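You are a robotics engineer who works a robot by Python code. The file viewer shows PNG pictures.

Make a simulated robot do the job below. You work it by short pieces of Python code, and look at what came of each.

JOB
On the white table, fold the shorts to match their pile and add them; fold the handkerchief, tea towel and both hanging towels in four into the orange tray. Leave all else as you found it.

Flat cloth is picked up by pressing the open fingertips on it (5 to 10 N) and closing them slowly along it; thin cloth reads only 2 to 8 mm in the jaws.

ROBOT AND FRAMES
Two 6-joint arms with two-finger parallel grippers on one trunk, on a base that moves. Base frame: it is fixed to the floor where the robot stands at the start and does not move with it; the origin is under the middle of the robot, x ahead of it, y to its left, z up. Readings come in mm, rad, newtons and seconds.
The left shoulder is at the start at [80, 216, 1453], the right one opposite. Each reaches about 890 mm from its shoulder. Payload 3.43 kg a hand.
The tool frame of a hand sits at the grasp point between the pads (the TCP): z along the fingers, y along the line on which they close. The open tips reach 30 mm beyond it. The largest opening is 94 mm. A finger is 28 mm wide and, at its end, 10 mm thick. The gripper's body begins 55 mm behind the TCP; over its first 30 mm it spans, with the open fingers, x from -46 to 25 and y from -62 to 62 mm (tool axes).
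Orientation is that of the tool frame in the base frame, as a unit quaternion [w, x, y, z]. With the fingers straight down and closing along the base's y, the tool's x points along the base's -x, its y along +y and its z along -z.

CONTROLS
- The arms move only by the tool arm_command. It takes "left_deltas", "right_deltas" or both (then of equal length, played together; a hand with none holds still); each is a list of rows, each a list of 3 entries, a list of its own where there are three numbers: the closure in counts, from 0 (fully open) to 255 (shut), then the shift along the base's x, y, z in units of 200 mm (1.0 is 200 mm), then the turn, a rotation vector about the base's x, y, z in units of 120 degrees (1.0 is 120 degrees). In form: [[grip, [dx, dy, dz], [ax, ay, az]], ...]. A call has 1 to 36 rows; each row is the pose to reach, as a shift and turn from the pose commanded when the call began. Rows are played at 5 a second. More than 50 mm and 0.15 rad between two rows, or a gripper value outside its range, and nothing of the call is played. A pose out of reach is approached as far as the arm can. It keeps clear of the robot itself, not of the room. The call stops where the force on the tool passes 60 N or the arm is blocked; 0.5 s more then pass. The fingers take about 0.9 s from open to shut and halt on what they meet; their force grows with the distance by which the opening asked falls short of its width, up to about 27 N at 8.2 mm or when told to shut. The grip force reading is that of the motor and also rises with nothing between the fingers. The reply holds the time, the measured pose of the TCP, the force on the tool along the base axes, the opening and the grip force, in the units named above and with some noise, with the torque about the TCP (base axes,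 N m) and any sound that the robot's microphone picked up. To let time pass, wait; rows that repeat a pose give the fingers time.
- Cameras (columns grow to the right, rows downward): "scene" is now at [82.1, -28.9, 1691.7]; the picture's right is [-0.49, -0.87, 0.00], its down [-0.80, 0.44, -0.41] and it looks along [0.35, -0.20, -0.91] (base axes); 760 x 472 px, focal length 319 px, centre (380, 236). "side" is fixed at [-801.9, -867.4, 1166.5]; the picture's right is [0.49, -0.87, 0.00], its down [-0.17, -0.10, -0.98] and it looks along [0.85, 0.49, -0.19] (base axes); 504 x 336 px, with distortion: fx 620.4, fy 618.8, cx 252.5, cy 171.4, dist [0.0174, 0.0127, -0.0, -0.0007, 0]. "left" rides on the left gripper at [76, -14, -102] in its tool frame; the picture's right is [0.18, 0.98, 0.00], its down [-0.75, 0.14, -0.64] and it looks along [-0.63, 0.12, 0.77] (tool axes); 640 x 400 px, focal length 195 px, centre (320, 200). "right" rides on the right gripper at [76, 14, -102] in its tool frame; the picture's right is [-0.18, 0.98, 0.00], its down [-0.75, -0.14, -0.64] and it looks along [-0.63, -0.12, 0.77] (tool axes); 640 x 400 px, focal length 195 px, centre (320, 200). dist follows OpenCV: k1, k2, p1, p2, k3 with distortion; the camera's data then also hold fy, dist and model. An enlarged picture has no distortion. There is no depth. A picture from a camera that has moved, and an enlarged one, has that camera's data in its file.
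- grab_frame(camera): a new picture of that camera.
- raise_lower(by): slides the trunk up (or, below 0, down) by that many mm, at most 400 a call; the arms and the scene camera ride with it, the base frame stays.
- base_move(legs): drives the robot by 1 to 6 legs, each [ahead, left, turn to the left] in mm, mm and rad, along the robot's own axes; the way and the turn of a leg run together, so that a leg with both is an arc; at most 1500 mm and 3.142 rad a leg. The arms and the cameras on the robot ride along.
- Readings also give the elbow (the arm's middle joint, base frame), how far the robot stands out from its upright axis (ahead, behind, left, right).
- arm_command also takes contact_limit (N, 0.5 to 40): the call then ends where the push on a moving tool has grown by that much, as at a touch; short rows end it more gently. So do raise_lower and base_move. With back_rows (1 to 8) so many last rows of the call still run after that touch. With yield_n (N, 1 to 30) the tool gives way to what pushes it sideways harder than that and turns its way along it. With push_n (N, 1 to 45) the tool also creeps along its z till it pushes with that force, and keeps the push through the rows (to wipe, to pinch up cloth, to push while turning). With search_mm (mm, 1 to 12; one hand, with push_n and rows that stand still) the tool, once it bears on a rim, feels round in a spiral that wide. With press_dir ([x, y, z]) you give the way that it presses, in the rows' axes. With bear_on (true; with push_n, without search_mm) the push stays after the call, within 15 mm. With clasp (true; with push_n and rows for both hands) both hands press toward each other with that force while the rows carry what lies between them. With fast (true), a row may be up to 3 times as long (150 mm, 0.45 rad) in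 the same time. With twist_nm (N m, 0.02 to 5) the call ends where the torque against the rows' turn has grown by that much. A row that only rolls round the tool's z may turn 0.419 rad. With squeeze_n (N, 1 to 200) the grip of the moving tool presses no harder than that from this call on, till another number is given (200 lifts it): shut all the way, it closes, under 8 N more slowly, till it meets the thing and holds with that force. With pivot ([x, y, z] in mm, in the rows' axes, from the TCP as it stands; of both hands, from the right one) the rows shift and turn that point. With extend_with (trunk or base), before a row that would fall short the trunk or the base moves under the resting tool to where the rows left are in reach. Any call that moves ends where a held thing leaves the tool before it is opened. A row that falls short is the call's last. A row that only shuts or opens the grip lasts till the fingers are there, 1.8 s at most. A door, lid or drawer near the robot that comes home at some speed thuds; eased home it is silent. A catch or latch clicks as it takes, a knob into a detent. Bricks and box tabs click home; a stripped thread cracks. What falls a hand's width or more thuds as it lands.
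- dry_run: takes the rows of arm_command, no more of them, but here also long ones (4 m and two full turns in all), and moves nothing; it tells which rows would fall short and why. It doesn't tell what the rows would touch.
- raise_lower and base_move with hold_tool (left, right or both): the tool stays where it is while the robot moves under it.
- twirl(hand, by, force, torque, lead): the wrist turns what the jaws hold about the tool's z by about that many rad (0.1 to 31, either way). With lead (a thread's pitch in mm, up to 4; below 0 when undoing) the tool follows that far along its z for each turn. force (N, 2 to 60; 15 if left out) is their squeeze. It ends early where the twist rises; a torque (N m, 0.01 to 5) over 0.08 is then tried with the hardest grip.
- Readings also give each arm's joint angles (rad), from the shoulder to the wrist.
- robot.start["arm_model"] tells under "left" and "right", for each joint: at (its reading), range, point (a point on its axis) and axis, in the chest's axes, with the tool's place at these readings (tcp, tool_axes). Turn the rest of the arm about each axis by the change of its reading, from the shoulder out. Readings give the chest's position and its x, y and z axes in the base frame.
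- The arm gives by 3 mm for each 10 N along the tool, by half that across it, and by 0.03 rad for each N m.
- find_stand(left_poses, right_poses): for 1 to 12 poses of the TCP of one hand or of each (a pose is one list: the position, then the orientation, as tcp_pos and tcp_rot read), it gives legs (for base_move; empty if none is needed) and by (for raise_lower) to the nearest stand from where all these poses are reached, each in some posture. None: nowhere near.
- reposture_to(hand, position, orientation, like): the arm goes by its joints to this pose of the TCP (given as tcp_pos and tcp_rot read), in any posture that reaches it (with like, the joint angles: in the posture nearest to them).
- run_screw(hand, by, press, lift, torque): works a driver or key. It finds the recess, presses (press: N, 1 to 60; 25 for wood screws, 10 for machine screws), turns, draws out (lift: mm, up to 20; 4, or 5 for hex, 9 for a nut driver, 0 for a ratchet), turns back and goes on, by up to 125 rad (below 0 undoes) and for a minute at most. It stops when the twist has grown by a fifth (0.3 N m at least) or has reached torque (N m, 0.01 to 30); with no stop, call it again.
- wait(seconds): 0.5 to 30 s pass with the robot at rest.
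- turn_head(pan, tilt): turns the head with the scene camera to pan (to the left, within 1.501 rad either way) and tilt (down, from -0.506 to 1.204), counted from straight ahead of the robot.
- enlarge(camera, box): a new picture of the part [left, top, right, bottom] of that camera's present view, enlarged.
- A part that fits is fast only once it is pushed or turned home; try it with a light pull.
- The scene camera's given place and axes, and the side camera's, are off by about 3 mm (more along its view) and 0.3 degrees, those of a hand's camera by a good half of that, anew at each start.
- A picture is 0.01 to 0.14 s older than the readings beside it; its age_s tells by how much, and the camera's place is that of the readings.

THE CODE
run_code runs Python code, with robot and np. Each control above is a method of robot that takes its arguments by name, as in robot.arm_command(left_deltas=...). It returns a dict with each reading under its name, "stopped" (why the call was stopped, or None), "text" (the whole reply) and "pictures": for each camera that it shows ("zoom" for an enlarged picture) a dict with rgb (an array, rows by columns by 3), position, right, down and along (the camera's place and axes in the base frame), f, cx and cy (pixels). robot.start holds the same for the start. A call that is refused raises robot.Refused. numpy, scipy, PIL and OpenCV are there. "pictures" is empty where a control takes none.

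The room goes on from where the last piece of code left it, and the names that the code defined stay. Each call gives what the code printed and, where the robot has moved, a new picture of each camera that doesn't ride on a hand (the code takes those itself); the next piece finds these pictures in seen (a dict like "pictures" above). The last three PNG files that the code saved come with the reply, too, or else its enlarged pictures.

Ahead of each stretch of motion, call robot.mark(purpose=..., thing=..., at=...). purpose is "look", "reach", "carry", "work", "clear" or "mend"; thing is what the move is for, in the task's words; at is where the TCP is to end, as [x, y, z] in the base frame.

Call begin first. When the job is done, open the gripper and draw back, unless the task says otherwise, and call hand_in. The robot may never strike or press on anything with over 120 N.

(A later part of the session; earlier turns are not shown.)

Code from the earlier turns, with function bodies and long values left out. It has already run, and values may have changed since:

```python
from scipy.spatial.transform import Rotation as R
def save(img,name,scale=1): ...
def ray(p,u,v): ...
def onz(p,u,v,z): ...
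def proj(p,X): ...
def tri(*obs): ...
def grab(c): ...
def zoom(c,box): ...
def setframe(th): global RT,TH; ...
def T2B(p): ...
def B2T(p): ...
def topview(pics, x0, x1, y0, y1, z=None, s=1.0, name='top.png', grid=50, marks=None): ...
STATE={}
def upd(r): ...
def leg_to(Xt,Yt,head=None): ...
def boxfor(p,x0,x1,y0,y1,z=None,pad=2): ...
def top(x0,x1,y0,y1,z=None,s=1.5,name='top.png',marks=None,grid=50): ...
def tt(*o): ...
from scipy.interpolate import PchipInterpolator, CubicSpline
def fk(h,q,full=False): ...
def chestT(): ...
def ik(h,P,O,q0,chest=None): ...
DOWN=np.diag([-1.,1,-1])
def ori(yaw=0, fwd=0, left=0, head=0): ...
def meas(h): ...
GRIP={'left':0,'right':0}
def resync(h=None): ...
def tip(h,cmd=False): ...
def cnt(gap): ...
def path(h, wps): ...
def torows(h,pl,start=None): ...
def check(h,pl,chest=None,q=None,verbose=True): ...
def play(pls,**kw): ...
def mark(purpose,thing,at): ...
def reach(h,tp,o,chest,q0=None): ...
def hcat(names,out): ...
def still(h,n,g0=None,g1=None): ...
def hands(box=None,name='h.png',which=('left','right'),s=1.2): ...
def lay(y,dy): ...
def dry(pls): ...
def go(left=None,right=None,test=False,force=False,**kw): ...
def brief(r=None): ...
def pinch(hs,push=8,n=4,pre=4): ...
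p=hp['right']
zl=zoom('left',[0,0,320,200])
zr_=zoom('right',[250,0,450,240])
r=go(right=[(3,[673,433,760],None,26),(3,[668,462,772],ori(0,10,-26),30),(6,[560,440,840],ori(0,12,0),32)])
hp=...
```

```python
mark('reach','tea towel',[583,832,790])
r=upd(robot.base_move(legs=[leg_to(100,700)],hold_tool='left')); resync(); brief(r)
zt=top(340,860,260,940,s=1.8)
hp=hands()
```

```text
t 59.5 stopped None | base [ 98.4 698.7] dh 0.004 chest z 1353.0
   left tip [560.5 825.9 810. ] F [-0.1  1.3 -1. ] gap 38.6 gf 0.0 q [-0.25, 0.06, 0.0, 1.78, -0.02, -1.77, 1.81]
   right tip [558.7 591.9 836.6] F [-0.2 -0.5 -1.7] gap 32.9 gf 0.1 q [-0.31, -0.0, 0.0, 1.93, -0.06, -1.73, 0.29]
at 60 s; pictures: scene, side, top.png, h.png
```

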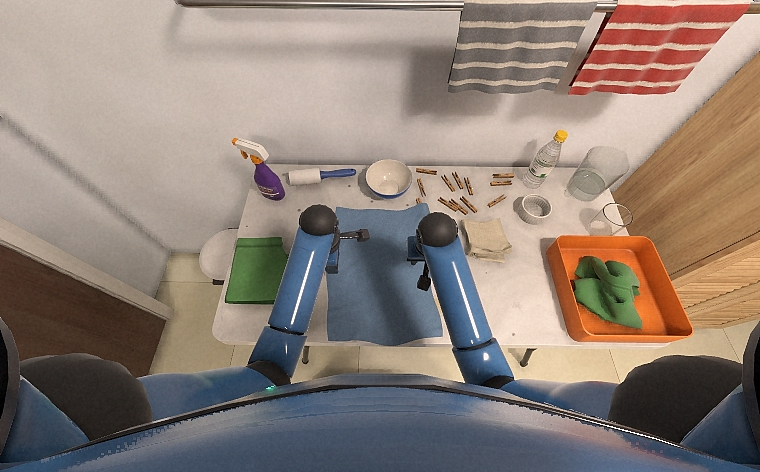

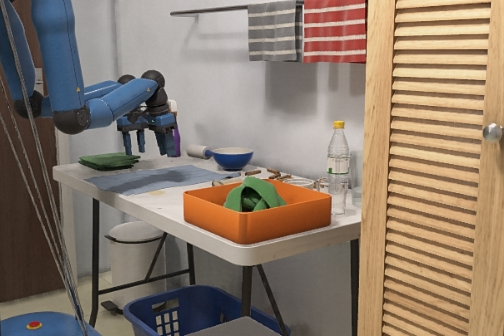

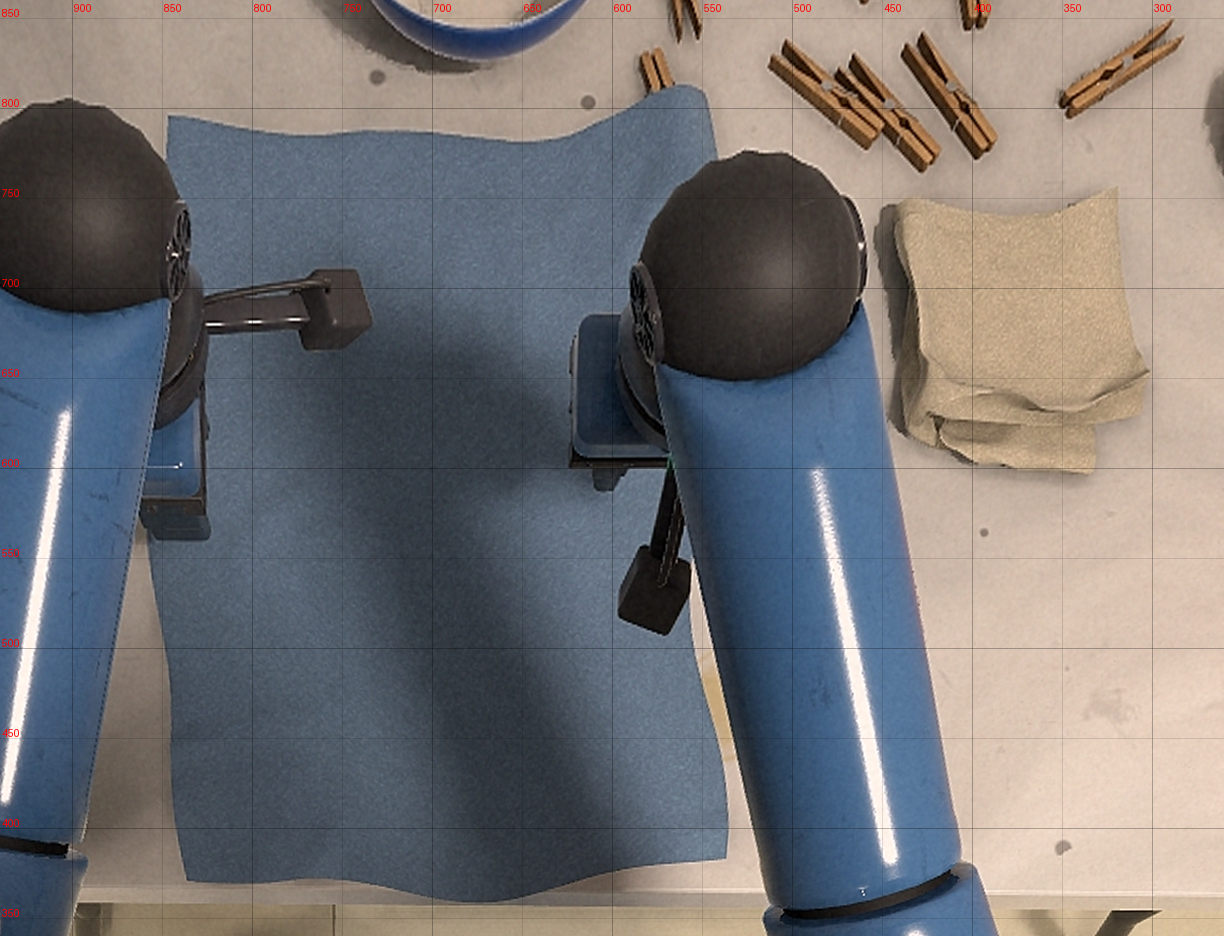

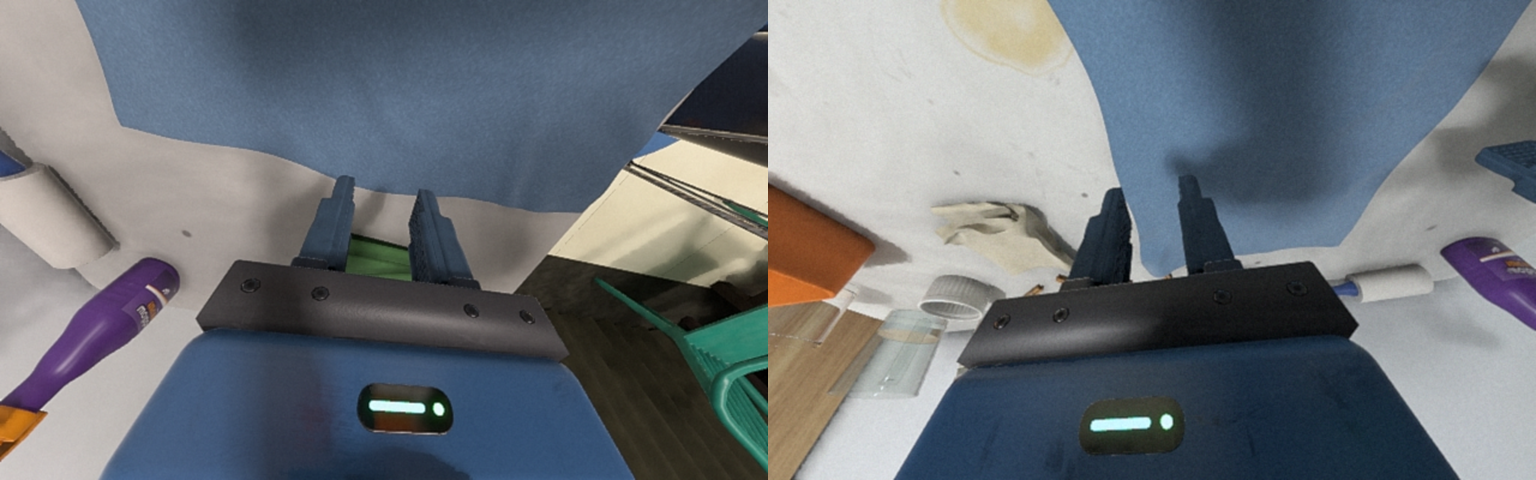

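```python
def pinch(hs,push=8,pre=3,steps=None):
    pls={}
    for h in hs:
        g0=94*(1-GRIP[h]/255); st=steps or list(np.linspace(g0,16,3)[1:])
        pls[h]=still(h,pre)+[still(h,1,cnt(g),cnt(g))[0] for g in st]+still(h,2,255,255)
    r=play(pls,push_n=push); brief(r); return r
mark('reach','tea towel',[583,833,771])
r=go(left=[(8,[580,832,775],ori(92,1),38),(4,[583,833,745],ori(92,0),38)],
     right=[(8,[586,579,785],ori(66,3),38),(4,[591,577,745],ori(92,0),38)])
if r:
    pinch(['left','right'])
    hp=hands([200,60,440,210])
```

```text
left rows 12 step 8 mm 0.008 rad, joint step 0.03 bad [] q end [-0.2, 0.16, 0.0, 1.47, -0.0, -1.62, 1.81]
right rows 12 step 11 mm 0.144 rad, joint step 0.16 bad [] q end [-0.22, 0.18, 0.0, 1.43, 0.0, -1.61, -1.38]
t 62.4 stopped None | base [ 98.4 698.6] dh 0.004 chest z 1353.1
   left tip [583.2 832.7 745.1] F [0.1 0.1 1. ] gap 38.6 gf 0.0 q [-0.21, 0.16, 0.0, 1.46, 0.0, -1.62, 1.8]
   right tip [591.7 576.5 745.2] F [ 0.9 -0.7  1.4] gap 38.9 gf 0.1 q [-0.22, 0.18, 0.0, 1.44, -0.0, -1.61, -1.38]
t 69.8 stopped None | base [ 98.3 698.6] dh 0.004 chest z 1353.0
   left tip [583.1 832.3 741.4] F [0.7 0.1 8.5] gap 3.1 gf 26.9 q [-0.21, 0.16, 0.0, 1.44, -0.01, -1.61, 1.81]
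   right tip [591.4 577.  741.4] F [0.3 2.5 5.8] gap 6.7 gf 4.4 q [-0.22, 0.18, 0.0, 1.42, -0.0, -1.6, -1.38]
at 70 s; pictures: scene, side, h.png
```

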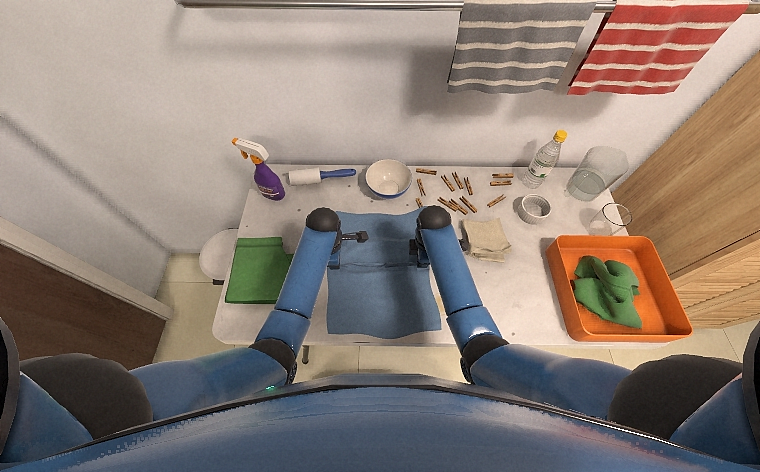

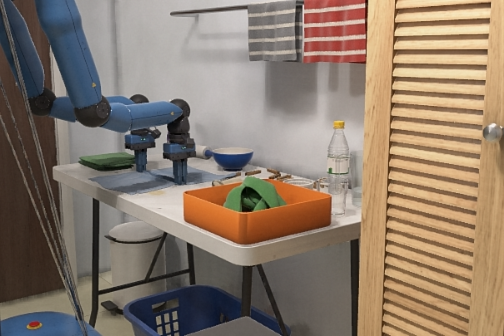

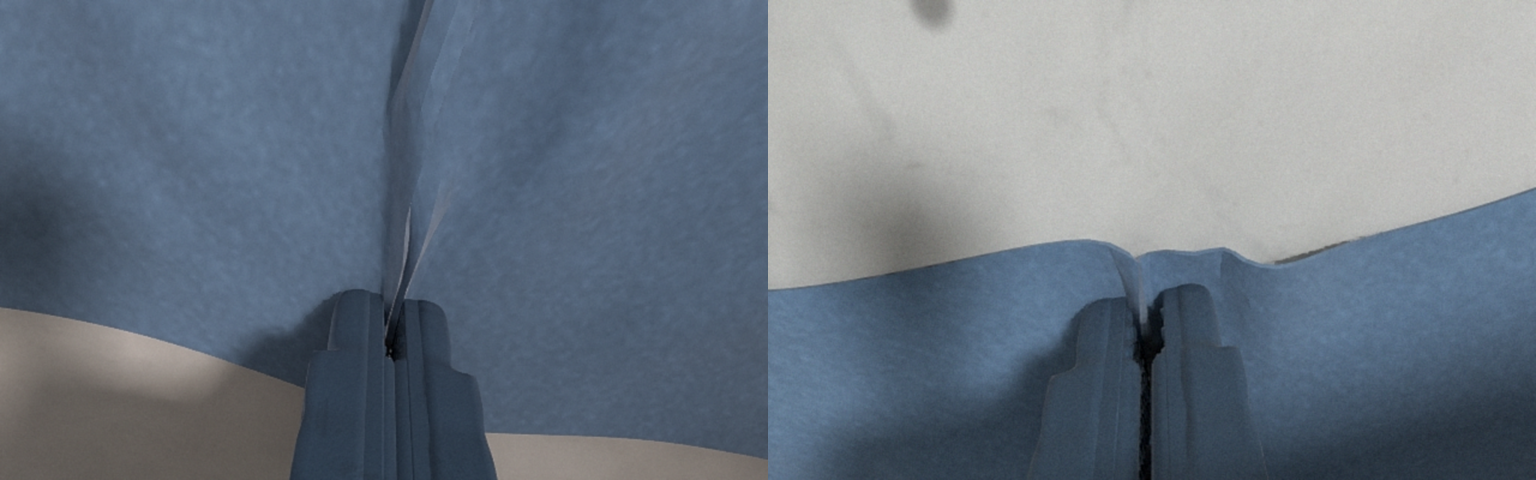

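```python
def pose(tp,o,g=0): return (np.array(tp,float)-30*o[:,2],o,g)
def drytest(L,Rr):
    pls={}
    if L: pls['left']=[pose(*a) for a in L]
    if Rr: pls['right']=[pose(*a) for a in Rr]
    return dry(pls)['text']
mark('work','tea towel',[680,833,990])
r=go(left=[(2,[583,833,747],None,None),(5,[592,833,850],ori(91,14),None),(7,[690,834,968],ori(90,40),None)],
     right=[(2,[591,577,747],None,None),(5,[596,577,850],ori(91,14),None),(7,[690,576,968],ori(90,40),None)])
if r:
    hp=hands()
    save(zoom('side',[90,85,270,205]),'s.png',2)
    for tl,tr in [(35,0),(30,8),(25,0)]:
        print(tl,tr,drytest([([500,830,850],ori(45,30)),([490,705,742],ori(0,tl))],[([640,600,850],ori(135,10)),([650,705,742],ori(180,tr))]))
```

```text
left rows 14 step 25 mm 0.065 rad, joint step 0.10 bad [] q end [-0.22, 0.14, 0.0, 2.03, -0.14, -1.49, 1.75]
right rows 14 step 25 mm 0.065 rad, joint step 0.10 bad [] q end [-0.25, 0.15, 0.0, 2.02, -0.16, -1.49, -1.36]
t 73.2 stopped None | base [ 98.5 698.5] dh 0.004 chest z 1353.0
   left tip [690.  834.2 964.3] F [0.5 0.4 1.1] gap 3.1 gf 27.1 q [-0.22, 0.13, 0.0, 2.03, -0.14, -1.48, 1.76]
   right tip [689.5 575.9 964.8] F [ 0.1  1.6 -3.3] gap 1.9 gf 26.7 q [-0.24, 0.13, 0.0, 2.03, -0.15, -1.48, -1.36]
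35 0 every row is in reach
30 8 every row is in reach
25 0 every row is in reach
at 75 s; pictures: scene, side, h.png, s.png
```

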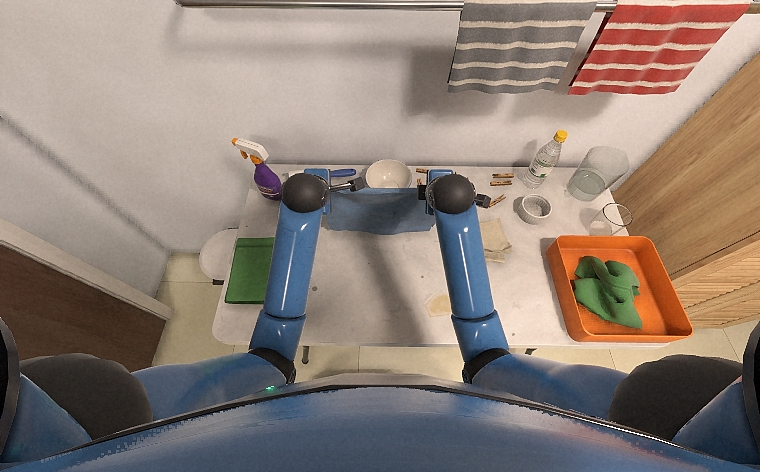

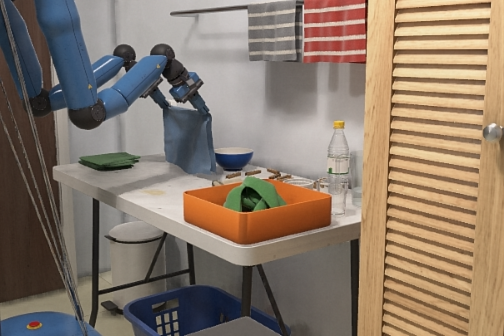

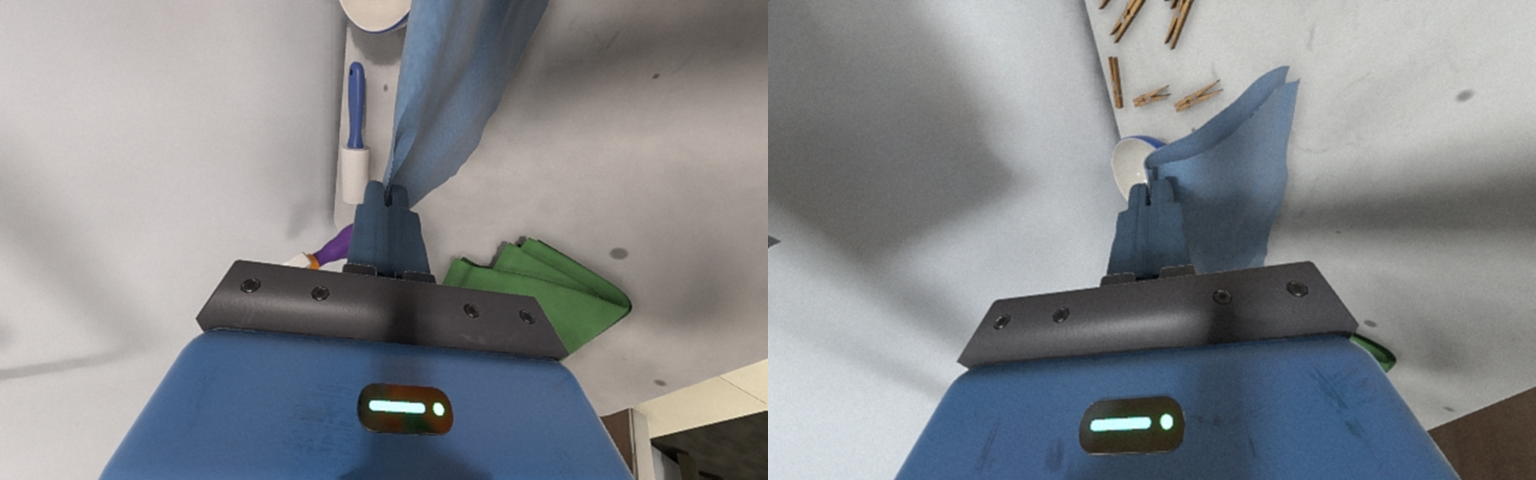

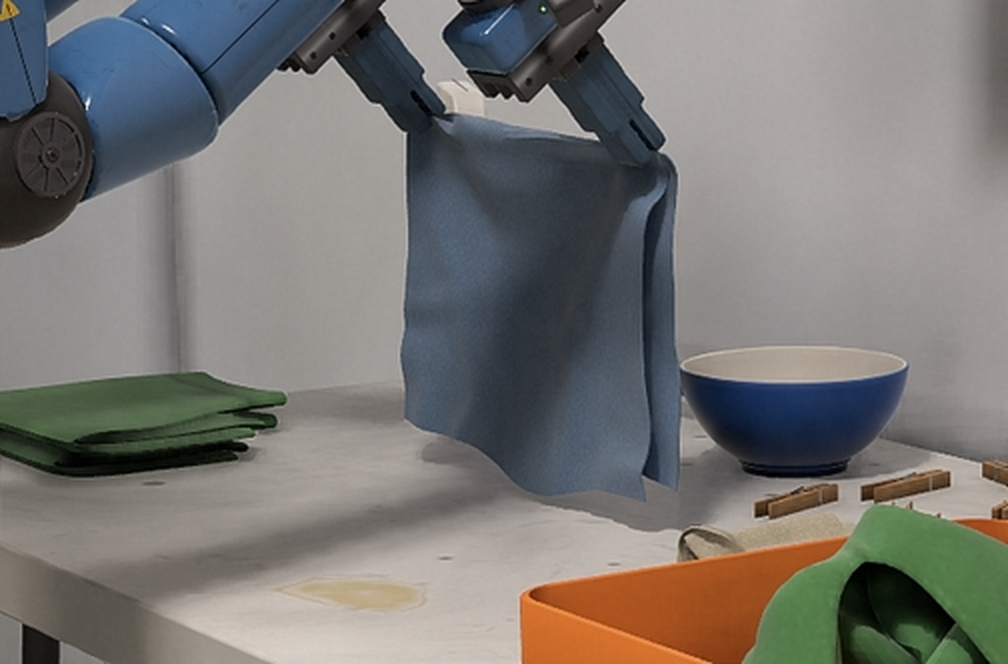

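```python
mark('work','tea towel',[455,834,776])
def lay(y):
    return [(2,[662,y,946],ori(90,41),None),(3,[605,y,900],ori(90,42),None),(3,[540,y,830],ori(90,44),None),(3,[490,y,770],ori(90,45),None),(2,[475,y,756],ori(90,45),None)]
r=go(left=lay(835),right=lay(575))
if r:
    mark('clear','tea towel',[440,880,850])
    r=go(left=[(3,[470,835,762],None,24),(3,[446,836,768],ori(90,28),30),(7,[450,880,830],ori(42,28),38)],
         right=[(3,[470,575,762],None,24),(3,[446,574,768],ori(90,28),30),(7,[520,520,850],ori(135,6),38)])
    zt=top(400,860,480,920,s=2)
```

```text
left rows 13 step 34 mm 0.012 rad, joint step 0.10 bad [] q end [-0.56, -0.53, 0.0, 1.9, -0.58, -0.75, 2.43]
right rows 13 step 34 mm 0.012 rad, joint step 0.11 bad [] q end [-0.61, -0.52, 0.0, 1.89, -0.61, -0.79, -0.65]
t 78.0 stopped None | base [ 98.3 698.6] dh 0.004 chest z 1353.0
   left tip [474.5 835.  752.2] F [ 0.7 -0.7  1.5] gap 3.1 gf 27.2 q [-0.55, -0.53, 0.0, 1.89, -0.56, -0.74, 2.42]
   right tip [474.5 574.6 752.1] F [ 1.9  0.7 -1.5] gap 2.2 gf 26.9 q [-0.61, -0.52, 0.0, 1.88, -0.61, -0.78, -0.65]
left rows 13 step 17 mm 0.120 rad, joint step 0.19 bad [] q end [-0.22, -0.54, 0.0, 2.27, -0.11, -1.25, 0.96]
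right rows 13 step 31 mm 0.124 rad, joint step 0.20 bad [] q end [-0.11, -0.07, 0.0, 2.05, -0.01, -1.88, -2.25]
t 81.2 stopped None | base [ 98.4 698.5] dh 0.004 chest z 1353.1
   left tip [449.  880.4 826.5] F [ 0.4 -0.2  0.2] gap 38.2 gf 0.1 q [-0.22, -0.54, 0.0, 2.26, -0.1, -1.25, 0.95]
   right tip [519.3 519.1 847. ] F [-0.2  0.  -2.4] gap 36.5 gf 0.0 q [-0.1, -0.07, 0.0, 2.05, -0.01, -1.88, -2.25]
at 81 s; pictures: scene, side, top.png
```

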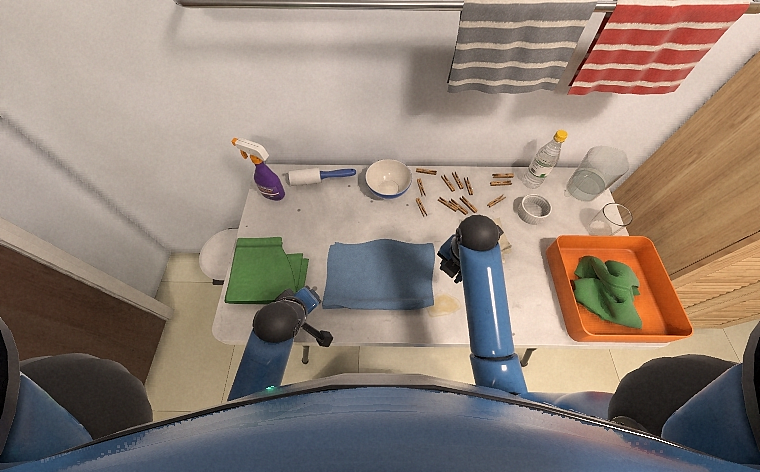

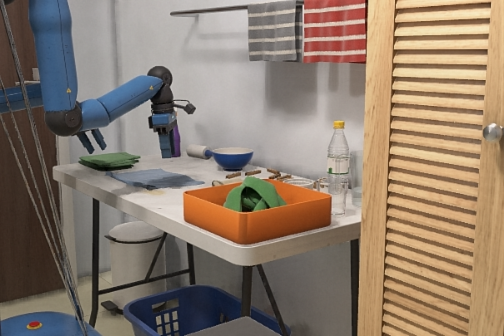

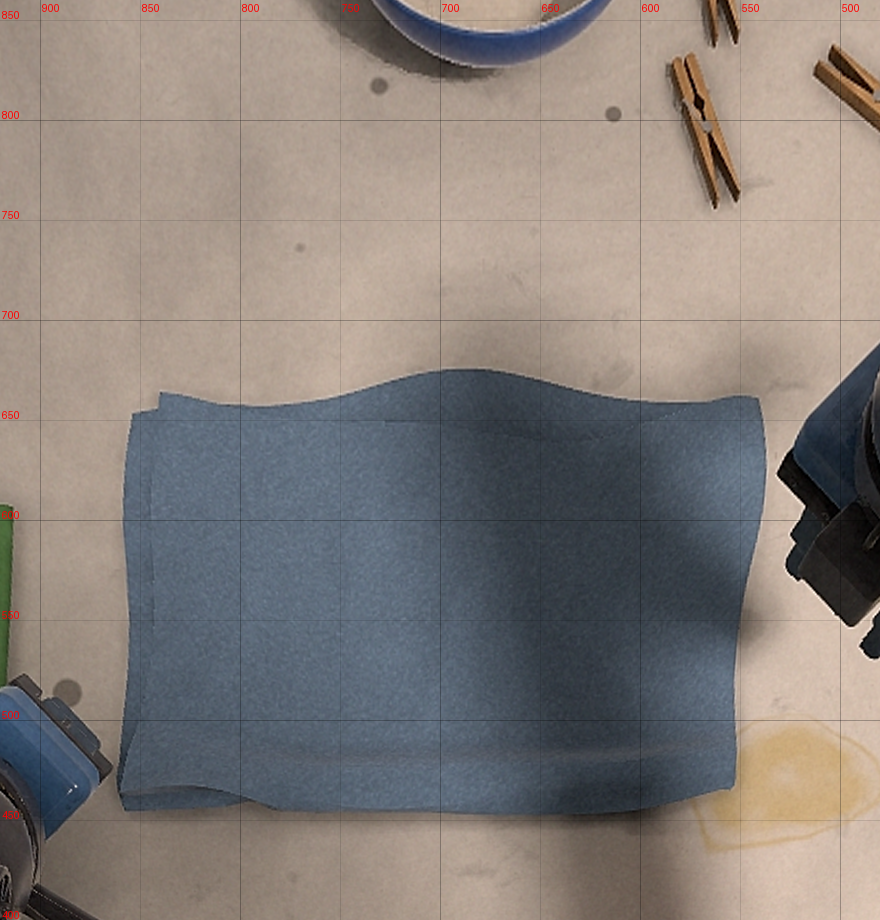

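```python
for tl,tr in [(20,0),(15,0),(10,0),(0,0)]:
    print(tl,tr,drytest([([480,780,800],ori(10,tl)),([484,705,745],ori(0,tl))],[([610,630,800],ori(170,0)),([630,698,742],ori(180,tr))]))
def pair(c,ang,sp,z,leanL,leanR,yawL,yawR):
    # ang: direction (deg) from right hand to left hand
    u=np.array([np.cos(np.radians(ang)),np.sin(np.radians(ang))])
    return [*(np.array(c)+u*sp/2),z],[*(np.array(c)-u*sp/2),z]
L=[([484,705,745],ori(0,20))]; Rr=[([630,698,742],ori(180,0))]
for c,ang,z,tl,tr in [((570,705),170,860,24,6),((650,780),135,915,32,25),((790,865),90,915,40,40),((740,865),90,870,42,42),((665,865),90,756,45,45)]:
    a,b=pair(c,ang,148,z,0,0,0,0); L.append((a,ori(ang-180,tl))); Rr.append((b,ori(ang,tr)))
print(drytest(L,Rr))
```

```text
20 0 every row is in reach
15 0 every row is in reach
10 0 every row is in reach
0 0 every row is in reach
every row is in reach
at 81 s; pictures: scene, side
```

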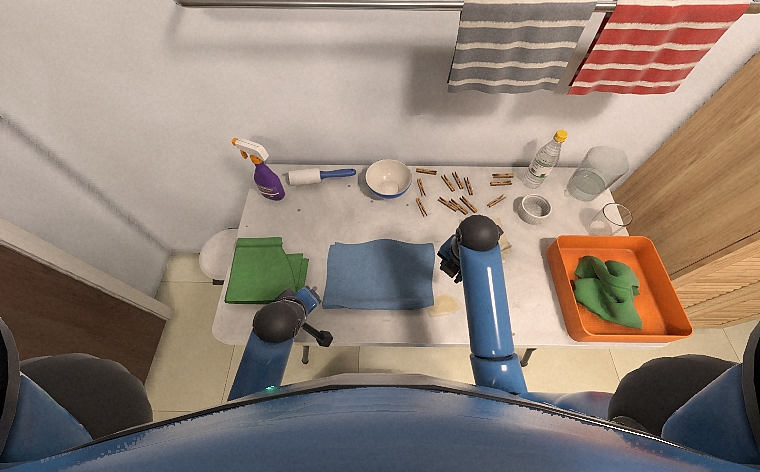

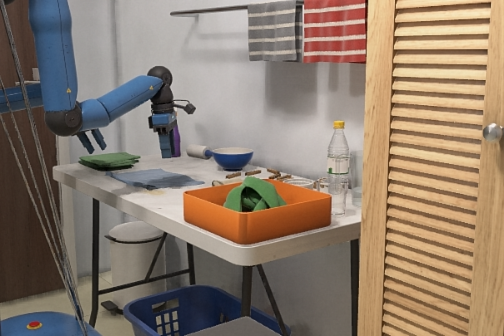

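```python
def spheres(h,q,g,chest=None):
    c=chestT() if chest is None else np.array(chest,float)
    P,O,pts=fk(h,q,True); P=P+c; sh,el,wr=pts[1]+c,pts[3]+c,pts[5]+c
    S=[]
    for t in np.linspace(.3,1,5): S.append([*(sh+(el-sh)*t),62,0])
    for t in np.linspace(0,1,11): S.append([*(el+(wr-el)*t),52-12*min(1,t*2.5),1])
    def tl(x,y,z,r,k): S.append([*(P+O@np.array([x,y,z])),r,k])
    tl(0,0,-205,43,2); tl(0,0,-170,40,2); tl(0,0,-140,38,2)
    for y in (-30,0,30):
        tl(0,y,-100,30,3)
    for y in (-48,-24,0,24,48):
        for x in (-32,-10,11): tl(x,y,-70,15,3)
    sy=-14 if h=='left' else 14
    tl(78,sy,-106,22,4); tl(52,sy*.7,-125,14,4)
    gap=94*(1-g/255)
    for s_ in (-1,1):
        for z in (-45,-28,-12): tl(0,s_*(gap/2+8),z,14,5)
        for x in (-9,9):
            for z in (5,15,25): tl(x,s_*(gap/2+5),z,5,6)
    return np.array(S)
def sd_box(p,lo,hi):
    d=np.maximum(np.array(lo)-p,p-np.array(hi)); return np.linalg.norm(np.maximum(d,0),axis=1)+np.minimum(d.max(1),0)
def sd_cyl(p,c,r,z0,z1):
    d=np.stack([np.linalg.norm(p[:,:2]-np.array(c),axis=1)-r,np.maximum(z0-p[:,2],p[:,2]-z1)],1); return np.linalg.norm(np.maximum(d,0),axis=1)+np.minimum(d.max(1),0)
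# tray rim from the top view at z=815
_=top(340,700,-100,240,z=816,s=2)
OBS={'table':lambda p:sd_box(p,[360,-72,700],[975,1150,740]),'wall':lambda p:985-p[:,0],
 'pile':lambda p:sd_box(p,[468,908,740],[667,1132,766]),
 'bowl':lambda p:sd_cyl(p,(880,682),74,740,812),'bottle':lambda p:sd_cyl(p,(905,185),32,740,960),
 'jug':lambda p:sd_cyl(p,(880,30),80,740,900),'glass':lambda p:sd_cyl(p,(722,15),40,740,860),'ramekin':lambda p:sd_cyl(p,(772,213),45,740,785),
 'spray':lambda p:sd_cyl(p,(848,1052),50,740,990),'roller':lambda p:sd_box(p,[880,780,740],[960,1020,795]),'pegs':lambda p:sd_box(p,[755,235,740],[965,590,757]),
 'rail':lambda p:sd_box(p,[847,-20,1287],[867,1130,1308]),'cabinet':lambda p:p[:,1]+195}
def clearance(pls,chest=None,verbose=True,skip=()):
    n=max(len(v) for v in pls.values()); SS={}
    for h in ('left','right'):
        if h in pls:
            v=pls[h]+[pls[h][-1]]*(n-len(pls[h])); qs=check(h,v,chest=chest,verbose=False)[1]; SS[h]=[spheres(h,q,x[2],chest) for q,x in zip(qs,v)]
        else: SS[h]=[spheres(h,STATE[h+'_joint angles'],GRIP[h],chest)]*n
    res={}
    for i in range(n):
        a,b=SS['left'][i],SS['right'][i]
        D=np.linalg.norm(a[:,None,:3]-b[None,:,:3],axis=2)-a[:,None,3]-b[None,:,3]; j=np.unravel_index(D.argmin(),D.shape)
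        if D.min()<res.get('arms',(1e9,))[0]: res['arms']=(round(D.min()),i,int(a[j[0],4]),int(b[j[1],4]))
        for h in pls:
            s_=SS[h][i]
            for k,f in OBS.items():
                if k in skip: continue
                d=f(s_[:,:3])-s_[:,3]
                if k in('table','pile'): d=np.where(s_[:,4]==6,99,d)
                key=h[0]+':'+k.rstrip('1234')
                if d.min()<res.get(key,(1e9,))[0]: res[key]=(round(d.min()),i,int(s_[d.argmin(),4]))
    near={k:v for k,v in res.items() if v[0]<25 or k=='arms'}
    if verbose: print('clearance (mm,row,part)',near)
    return min(v[0] for v in res.values())
def go(left=None,right=None,test=False,force=False,minc=4,skip=(),**kw):
    pls={h:(path(h,w) if len(w[0])==4 else w) for h,w in (('left',left),('right',right)) if w}
    oks=[check(h,v)[0] for h,v in pls.items()]
    c=clearance(pls,skip=skip)
    d=dry(pls); short='fall short' in d['text']
    if short or test: print('DRY:',d['text'])
    if test: return None
    if (short or not all(oks) or c<minc) and not force:
        print('NOT MOVED'); return None
    r=play(pls,**kw); brief(r); return r
for tl in (20,15,10):
    go(left=[(5,[475,760,795],ori(8,tl),44),(3,[484,705,750],ori(0,tl),44)],right=[(5,[612,650,800],ori(172,0),44),(3,[630,698,745],ori(180,0),44)],test=True)
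```

```text
left rows 8 step 28 mm 0.122 rad, joint step 0.12 bad [] q end [-0.75, -0.13, 0.0, 1.76, -0.24, -1.38, 0.77]
right rows 8 step 41 mm 0.131 rad, joint step 0.13 bad [] q end [-0.44, 0.43, 0.0, 1.07, 0.0, -1.5, -2.7]
clearance (mm,row,part) {'arms': (30, 7, 2, 1)}
DRY: every row is in reach
left rows 8 step 28 mm 0.127 rad, joint step 0.11 bad [] q end [-0.71, -0.09, 0.0, 1.74, -0.17, -1.45, 0.71]
right rows 8 step 41 mm 0.131 rad, joint step 0.13 bad [] q end [-0.44, 0.43, 0.0, 1.07, 0.0, -1.5, -2.7]
clearance (mm,row,part) {'arms': (20, 7, 2, 1)}
DRY: every row is in reach
left rows 8 step 28 mm 0.134 rad, joint step 0.11 bad [] q end [-0.67, -0.05, 0.0, 1.71, -0.11, -1.53, 0.67]
right rows 8 step 41 mm 0.131 rad, joint step 0.13 bad [] q end [-0.44, 0.43, 0.0, 1.07, 0.0, -1.5, -2.7]
clearance (mm,row,part) {'arms': (8, 7, 2, 1)}
DRY: every row is in reach
at 81 s; pictures: scene, side, top.png
```

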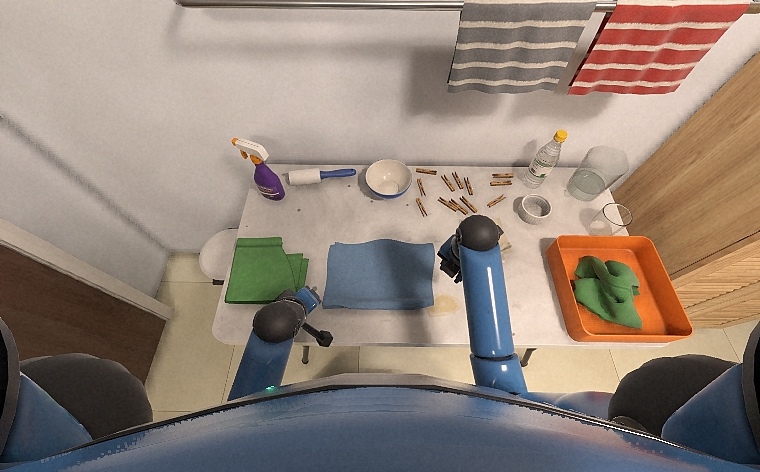

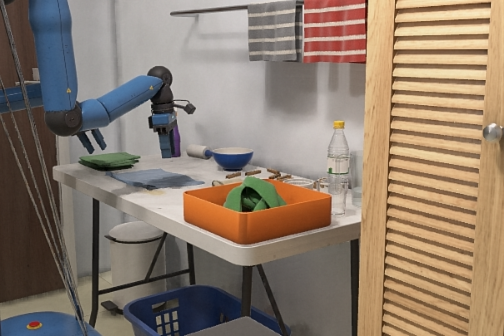

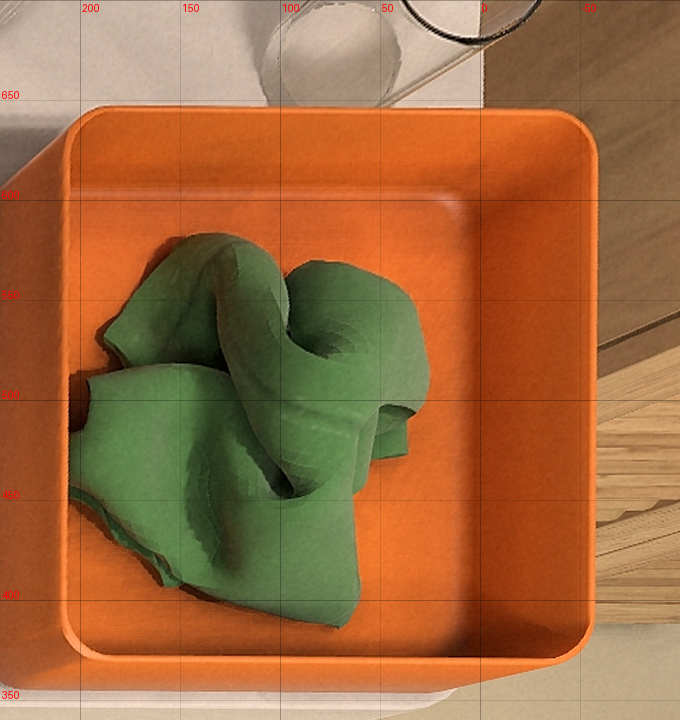

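```python
OBS.update({'tray1':lambda p:sd_box(p,[369,-59,740],[374,211,817]),'tray2':lambda p:sd_box(p,[643,-59,740],[648,211,817]),
            'tray3':lambda p:sd_box(p,[369,-59,740],[648,-54,817]),'tray4':lambda p:sd_box(p,[369,206,740],[648,211,817])})
def pinch(hs,push=8,pre=3,steps=None,**kw):
    pls={}
    for h in hs:
        g0=94*(1-GRIP[h]/255); st=steps or list(np.linspace(g0,16,3)[1:])
        pls[h]=still(h,pre)+[still(h,1,cnt(g),cnt(g))[0] for g in st]+still(h,2,255,255)
    r=play(pls,push_n=push,**kw); brief(r); return r
mark('reach','tea towel',[478,705,775])
r=go(left=[(5,[475,760,795],ori(10,18),42),(3,[485,705,750],ori(-2,18),42)],right=[(5,[612,650,800],ori(170,0),42),(3,[630,698,746],ori(178,0),42)])
if r:
    pinch(['left','right'],press_dir=[0,0,-1])
    hp=hands([160,40,480,240])
```

```text
left rows 8 step 28 mm 0.117 rad, joint step 0.12 bad [] q end [-0.73, -0.12, 0.0, 1.75, -0.21, -1.41, 0.71]
right rows 8 step 41 mm 0.124 rad, joint step 0.13 bad [] q end [-0.44, 0.43, 0.0, 1.07, 0.0, -1.5, -2.66]
clearance (mm,row,part) {'arms': (25, 7, 2, 1)}
t 83.3 stopped None | base [ 98.5 698.5] dh 0.004 chest z 1353.1
   left tip [484.4 705.4 746.6] F [1.6 0.5 1. ] gap 42.2 gf 0.0 q [-0.74, -0.11, 0.0, 1.74, -0.22, -1.4, 0.72]
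   right tip [629.3 696.9 742.7] F [ 0.4 -1.5 -1.4] gap 40.6 gf 0.1 q [-0.44, 0.42, 0.0, 1.07, -0.0, -1.5, -2.66]
t 90.4 stopped None | base [ 98.3 698.6] dh 0.004 chest z 1353.1
   left tip [484.5 705.  746. ] F [ 1.6 -0.2  8. ] gap 8.9 gf 5.9 q [-0.74, -0.11, 0.0, 1.74, -0.22, -1.39, 0.72]
   right tip [629.7 698.7 742. ] F [-2.9  0.2  8.2] gap 7.9 gf 25.4 q [-0.44, 0.43, 0.0, 1.06, -0.0, -1.49, -2.66]
at 90 s; pictures: scene, side, h.png
```

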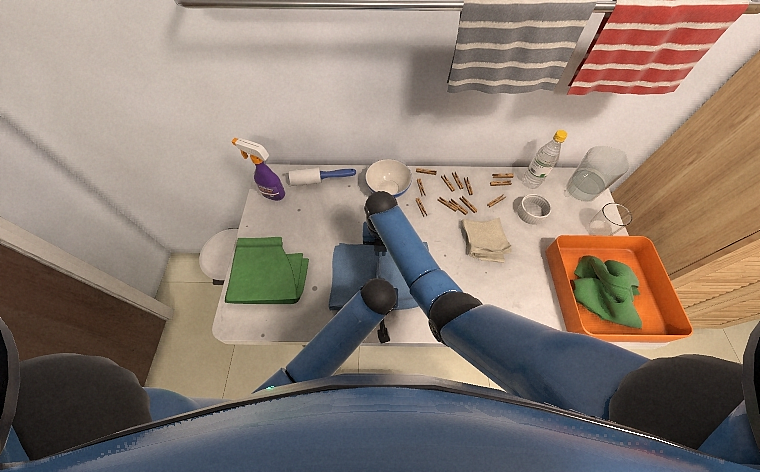

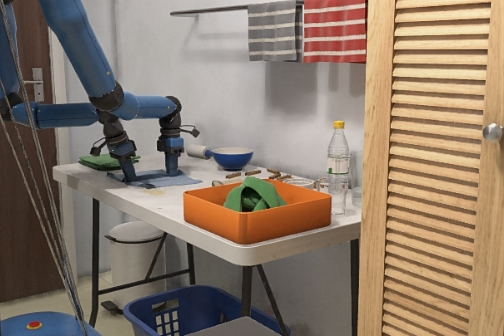

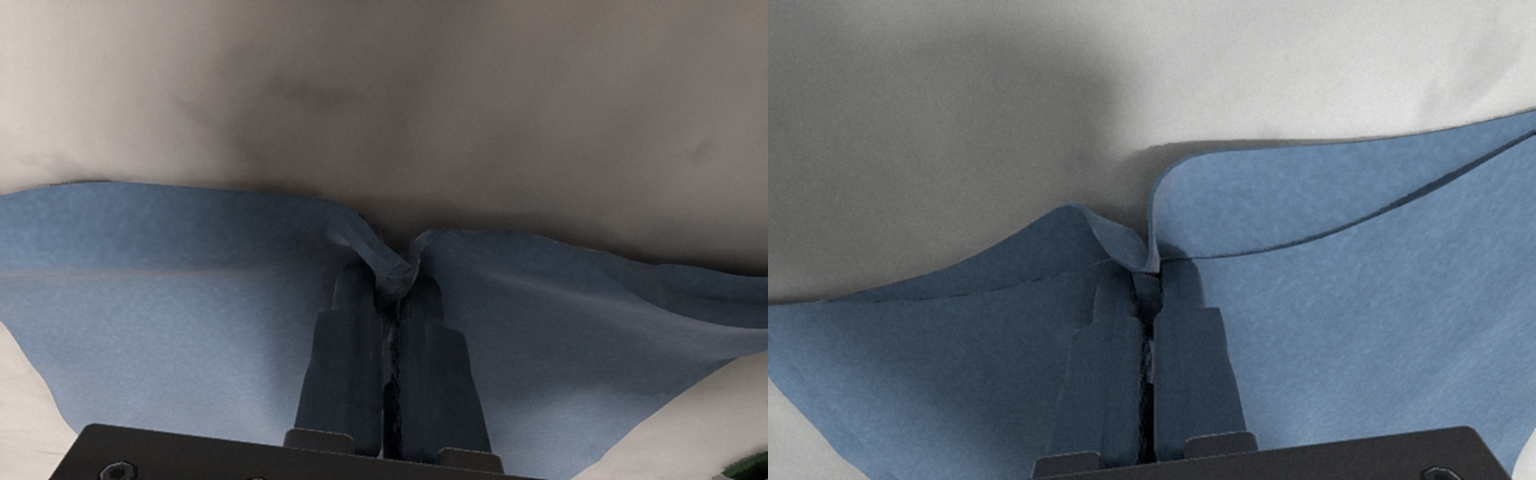

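```python
def ori2(yaw=0,fwd=0,left=0,head=0):
    return (R.from_euler('z',head,degrees=True)*R.from_euler('x',left,degrees=True)*R.from_euler('y',-fwd,degrees=True)*R.from_euler('z',yaw,degrees=True)).as_matrix()@DOWN
def pairpath(keys,L,Rr,gaps=None):
    # keys: (rows,cx,cy,z,ang,spacing,lean); first key is the start (rows 0). L,Rr: (yaw,fwd,dz) in the pair's frame
    K=np.array(keys,float); ts=np.cumsum(K[:,0]); V=PchipInterpolator(ts,K[:,1:])(np.arange(1,int(ts[-1])+1))
    out={'left':[],'right':[]}
    for cx,cy,z,ang,sp,lam in V:
        u=np.array([np.cos(np.radians(ang)),np.sin(np.radians(ang)),0]); c=np.array([cx,cy,z])
        for h,s_,a in (('left',1,L),('right',-1,Rr)):
            o=ori2(a[0],a[1],lam,ang-180); out[h].append((c+s_*u*sp/2+[0,0,a[2]]-30*o[:,2],o,GRIP[h]))
    return out
def pairstate():
    a,b=tip('left'),tip('right'); d=a-b
    return [0,*((a+b)[:2]/2),b[2],np.degrees(np.arctan2(d[1],d[0]))%360,np.hypot(d[0],d[1])]
k0=pairstate(); print(np.array(k0))
LL=(0.5,18,3); RR=(180.5,0,0)
pp=pairpath([k0+[0],(2,k0[1],k0[2],748,k0[4],k0[5],0),(6,570,708,870,168,k0[5],2),(6,650,770,935,130,k0[5]+1,16),(7,815,862,922,90,k0[5]+2,36)],LL,RR)
mark('work','tea towel',[800,935,950])
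r=go(left=pp['left'],right=pp['right'])
if r:
    hp=hands()
    save(zoom('side',[90,85,270,205]),'s.png',2)
```

```text
[  0.  557.1 701.8 742.  177.5 145.3]
left rows 21 step 39 mm 0.141 rad, joint step 0.21 bad [] q end [0.18, 0.48, 0.0, 1.39, 0.43, -1.32, -1.84]
right rows 21 step 26 mm 0.141 rad, joint step 0.17 bad [] q end [-0.55, 0.71, 0.0, 1.0, -0.34, -1.18, -0.99]
clearance (mm,row,part) {'arms': (25, 3, 2, 1)}
t 95.3 stopped None | base [ 98.3 698.6] dh 0.004 chest z 1353.1
   left tip [814.8 936.3 921.3] F [ 0.3 -2.  -0.7] gap 2.9 gf 25.9 q [0.18, 0.47, 0.0, 1.38, 0.43, -1.31, -1.84]
   right tip [813.5 787.4 918.7] F [ 0.1  3.2 -1.7] gap 2.6 gf 11.6 q [-0.54, 0.69, 0.0, 1.03, -0.33, -1.18, -0.99]
at 97 s; pictures: scene, side, h.png, s.png
```

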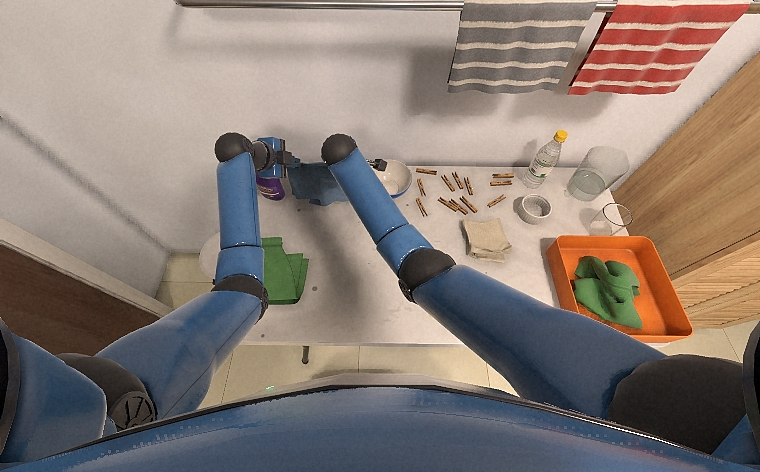

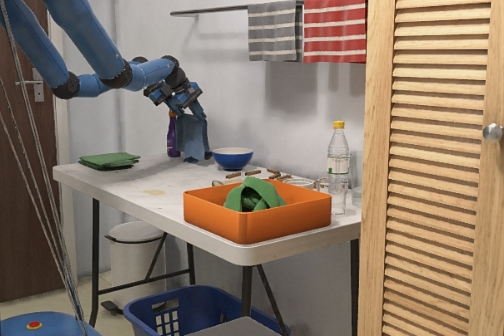

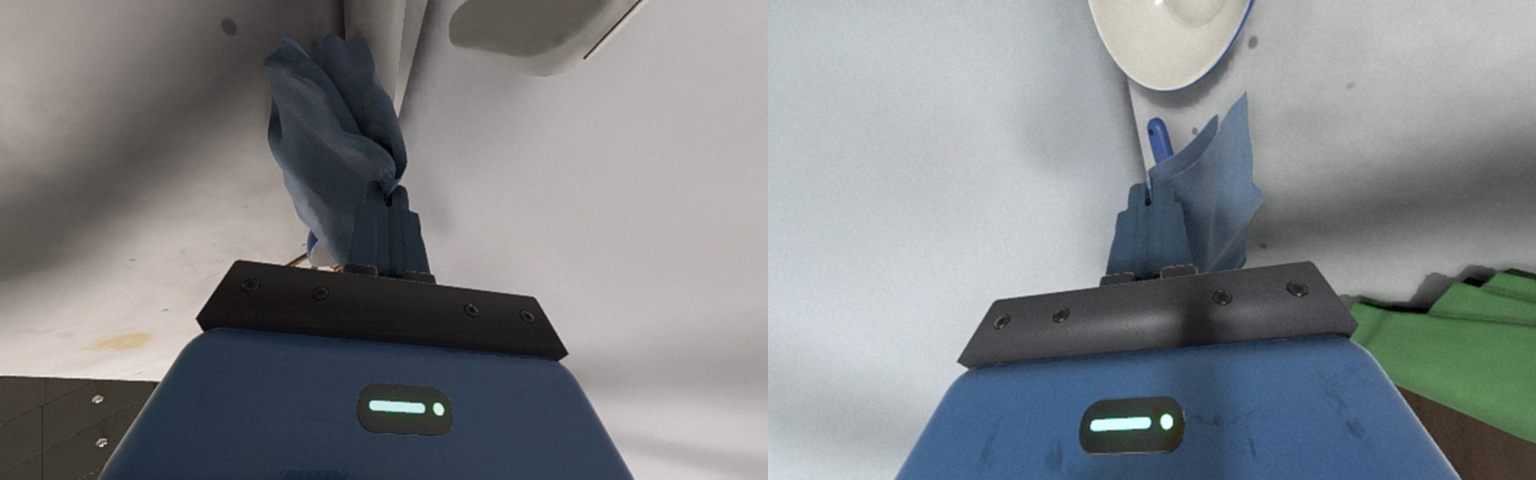

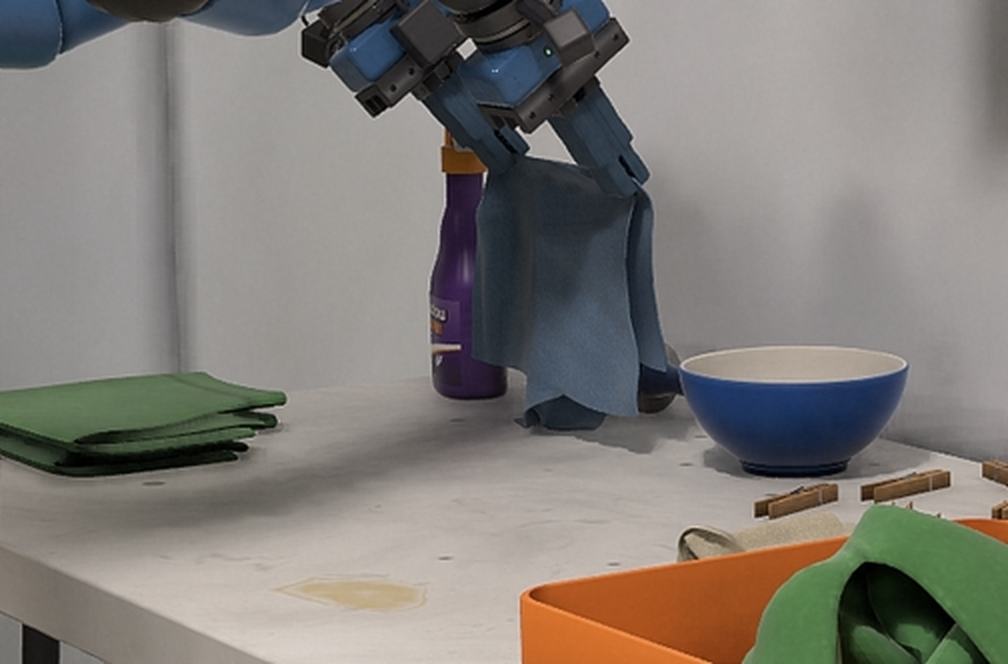

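```python
za=zoom('scene',[270,140,380,215]); save(za,'a.png',1.5)
zb=zoom('side',[160,105,235,170]); save(zb,'b.png',2)
z_l=zoom('left',[200,10,400,230]); z_r=zoom('right',[270,50,470,250]); save(z_l,'l.png',1.4); save(z_r,'r.png',1.4); hcat(['l.png','r.png'],'h.png')
```

```text
at 97 s; pictures: a.png, b.png, h.png
```

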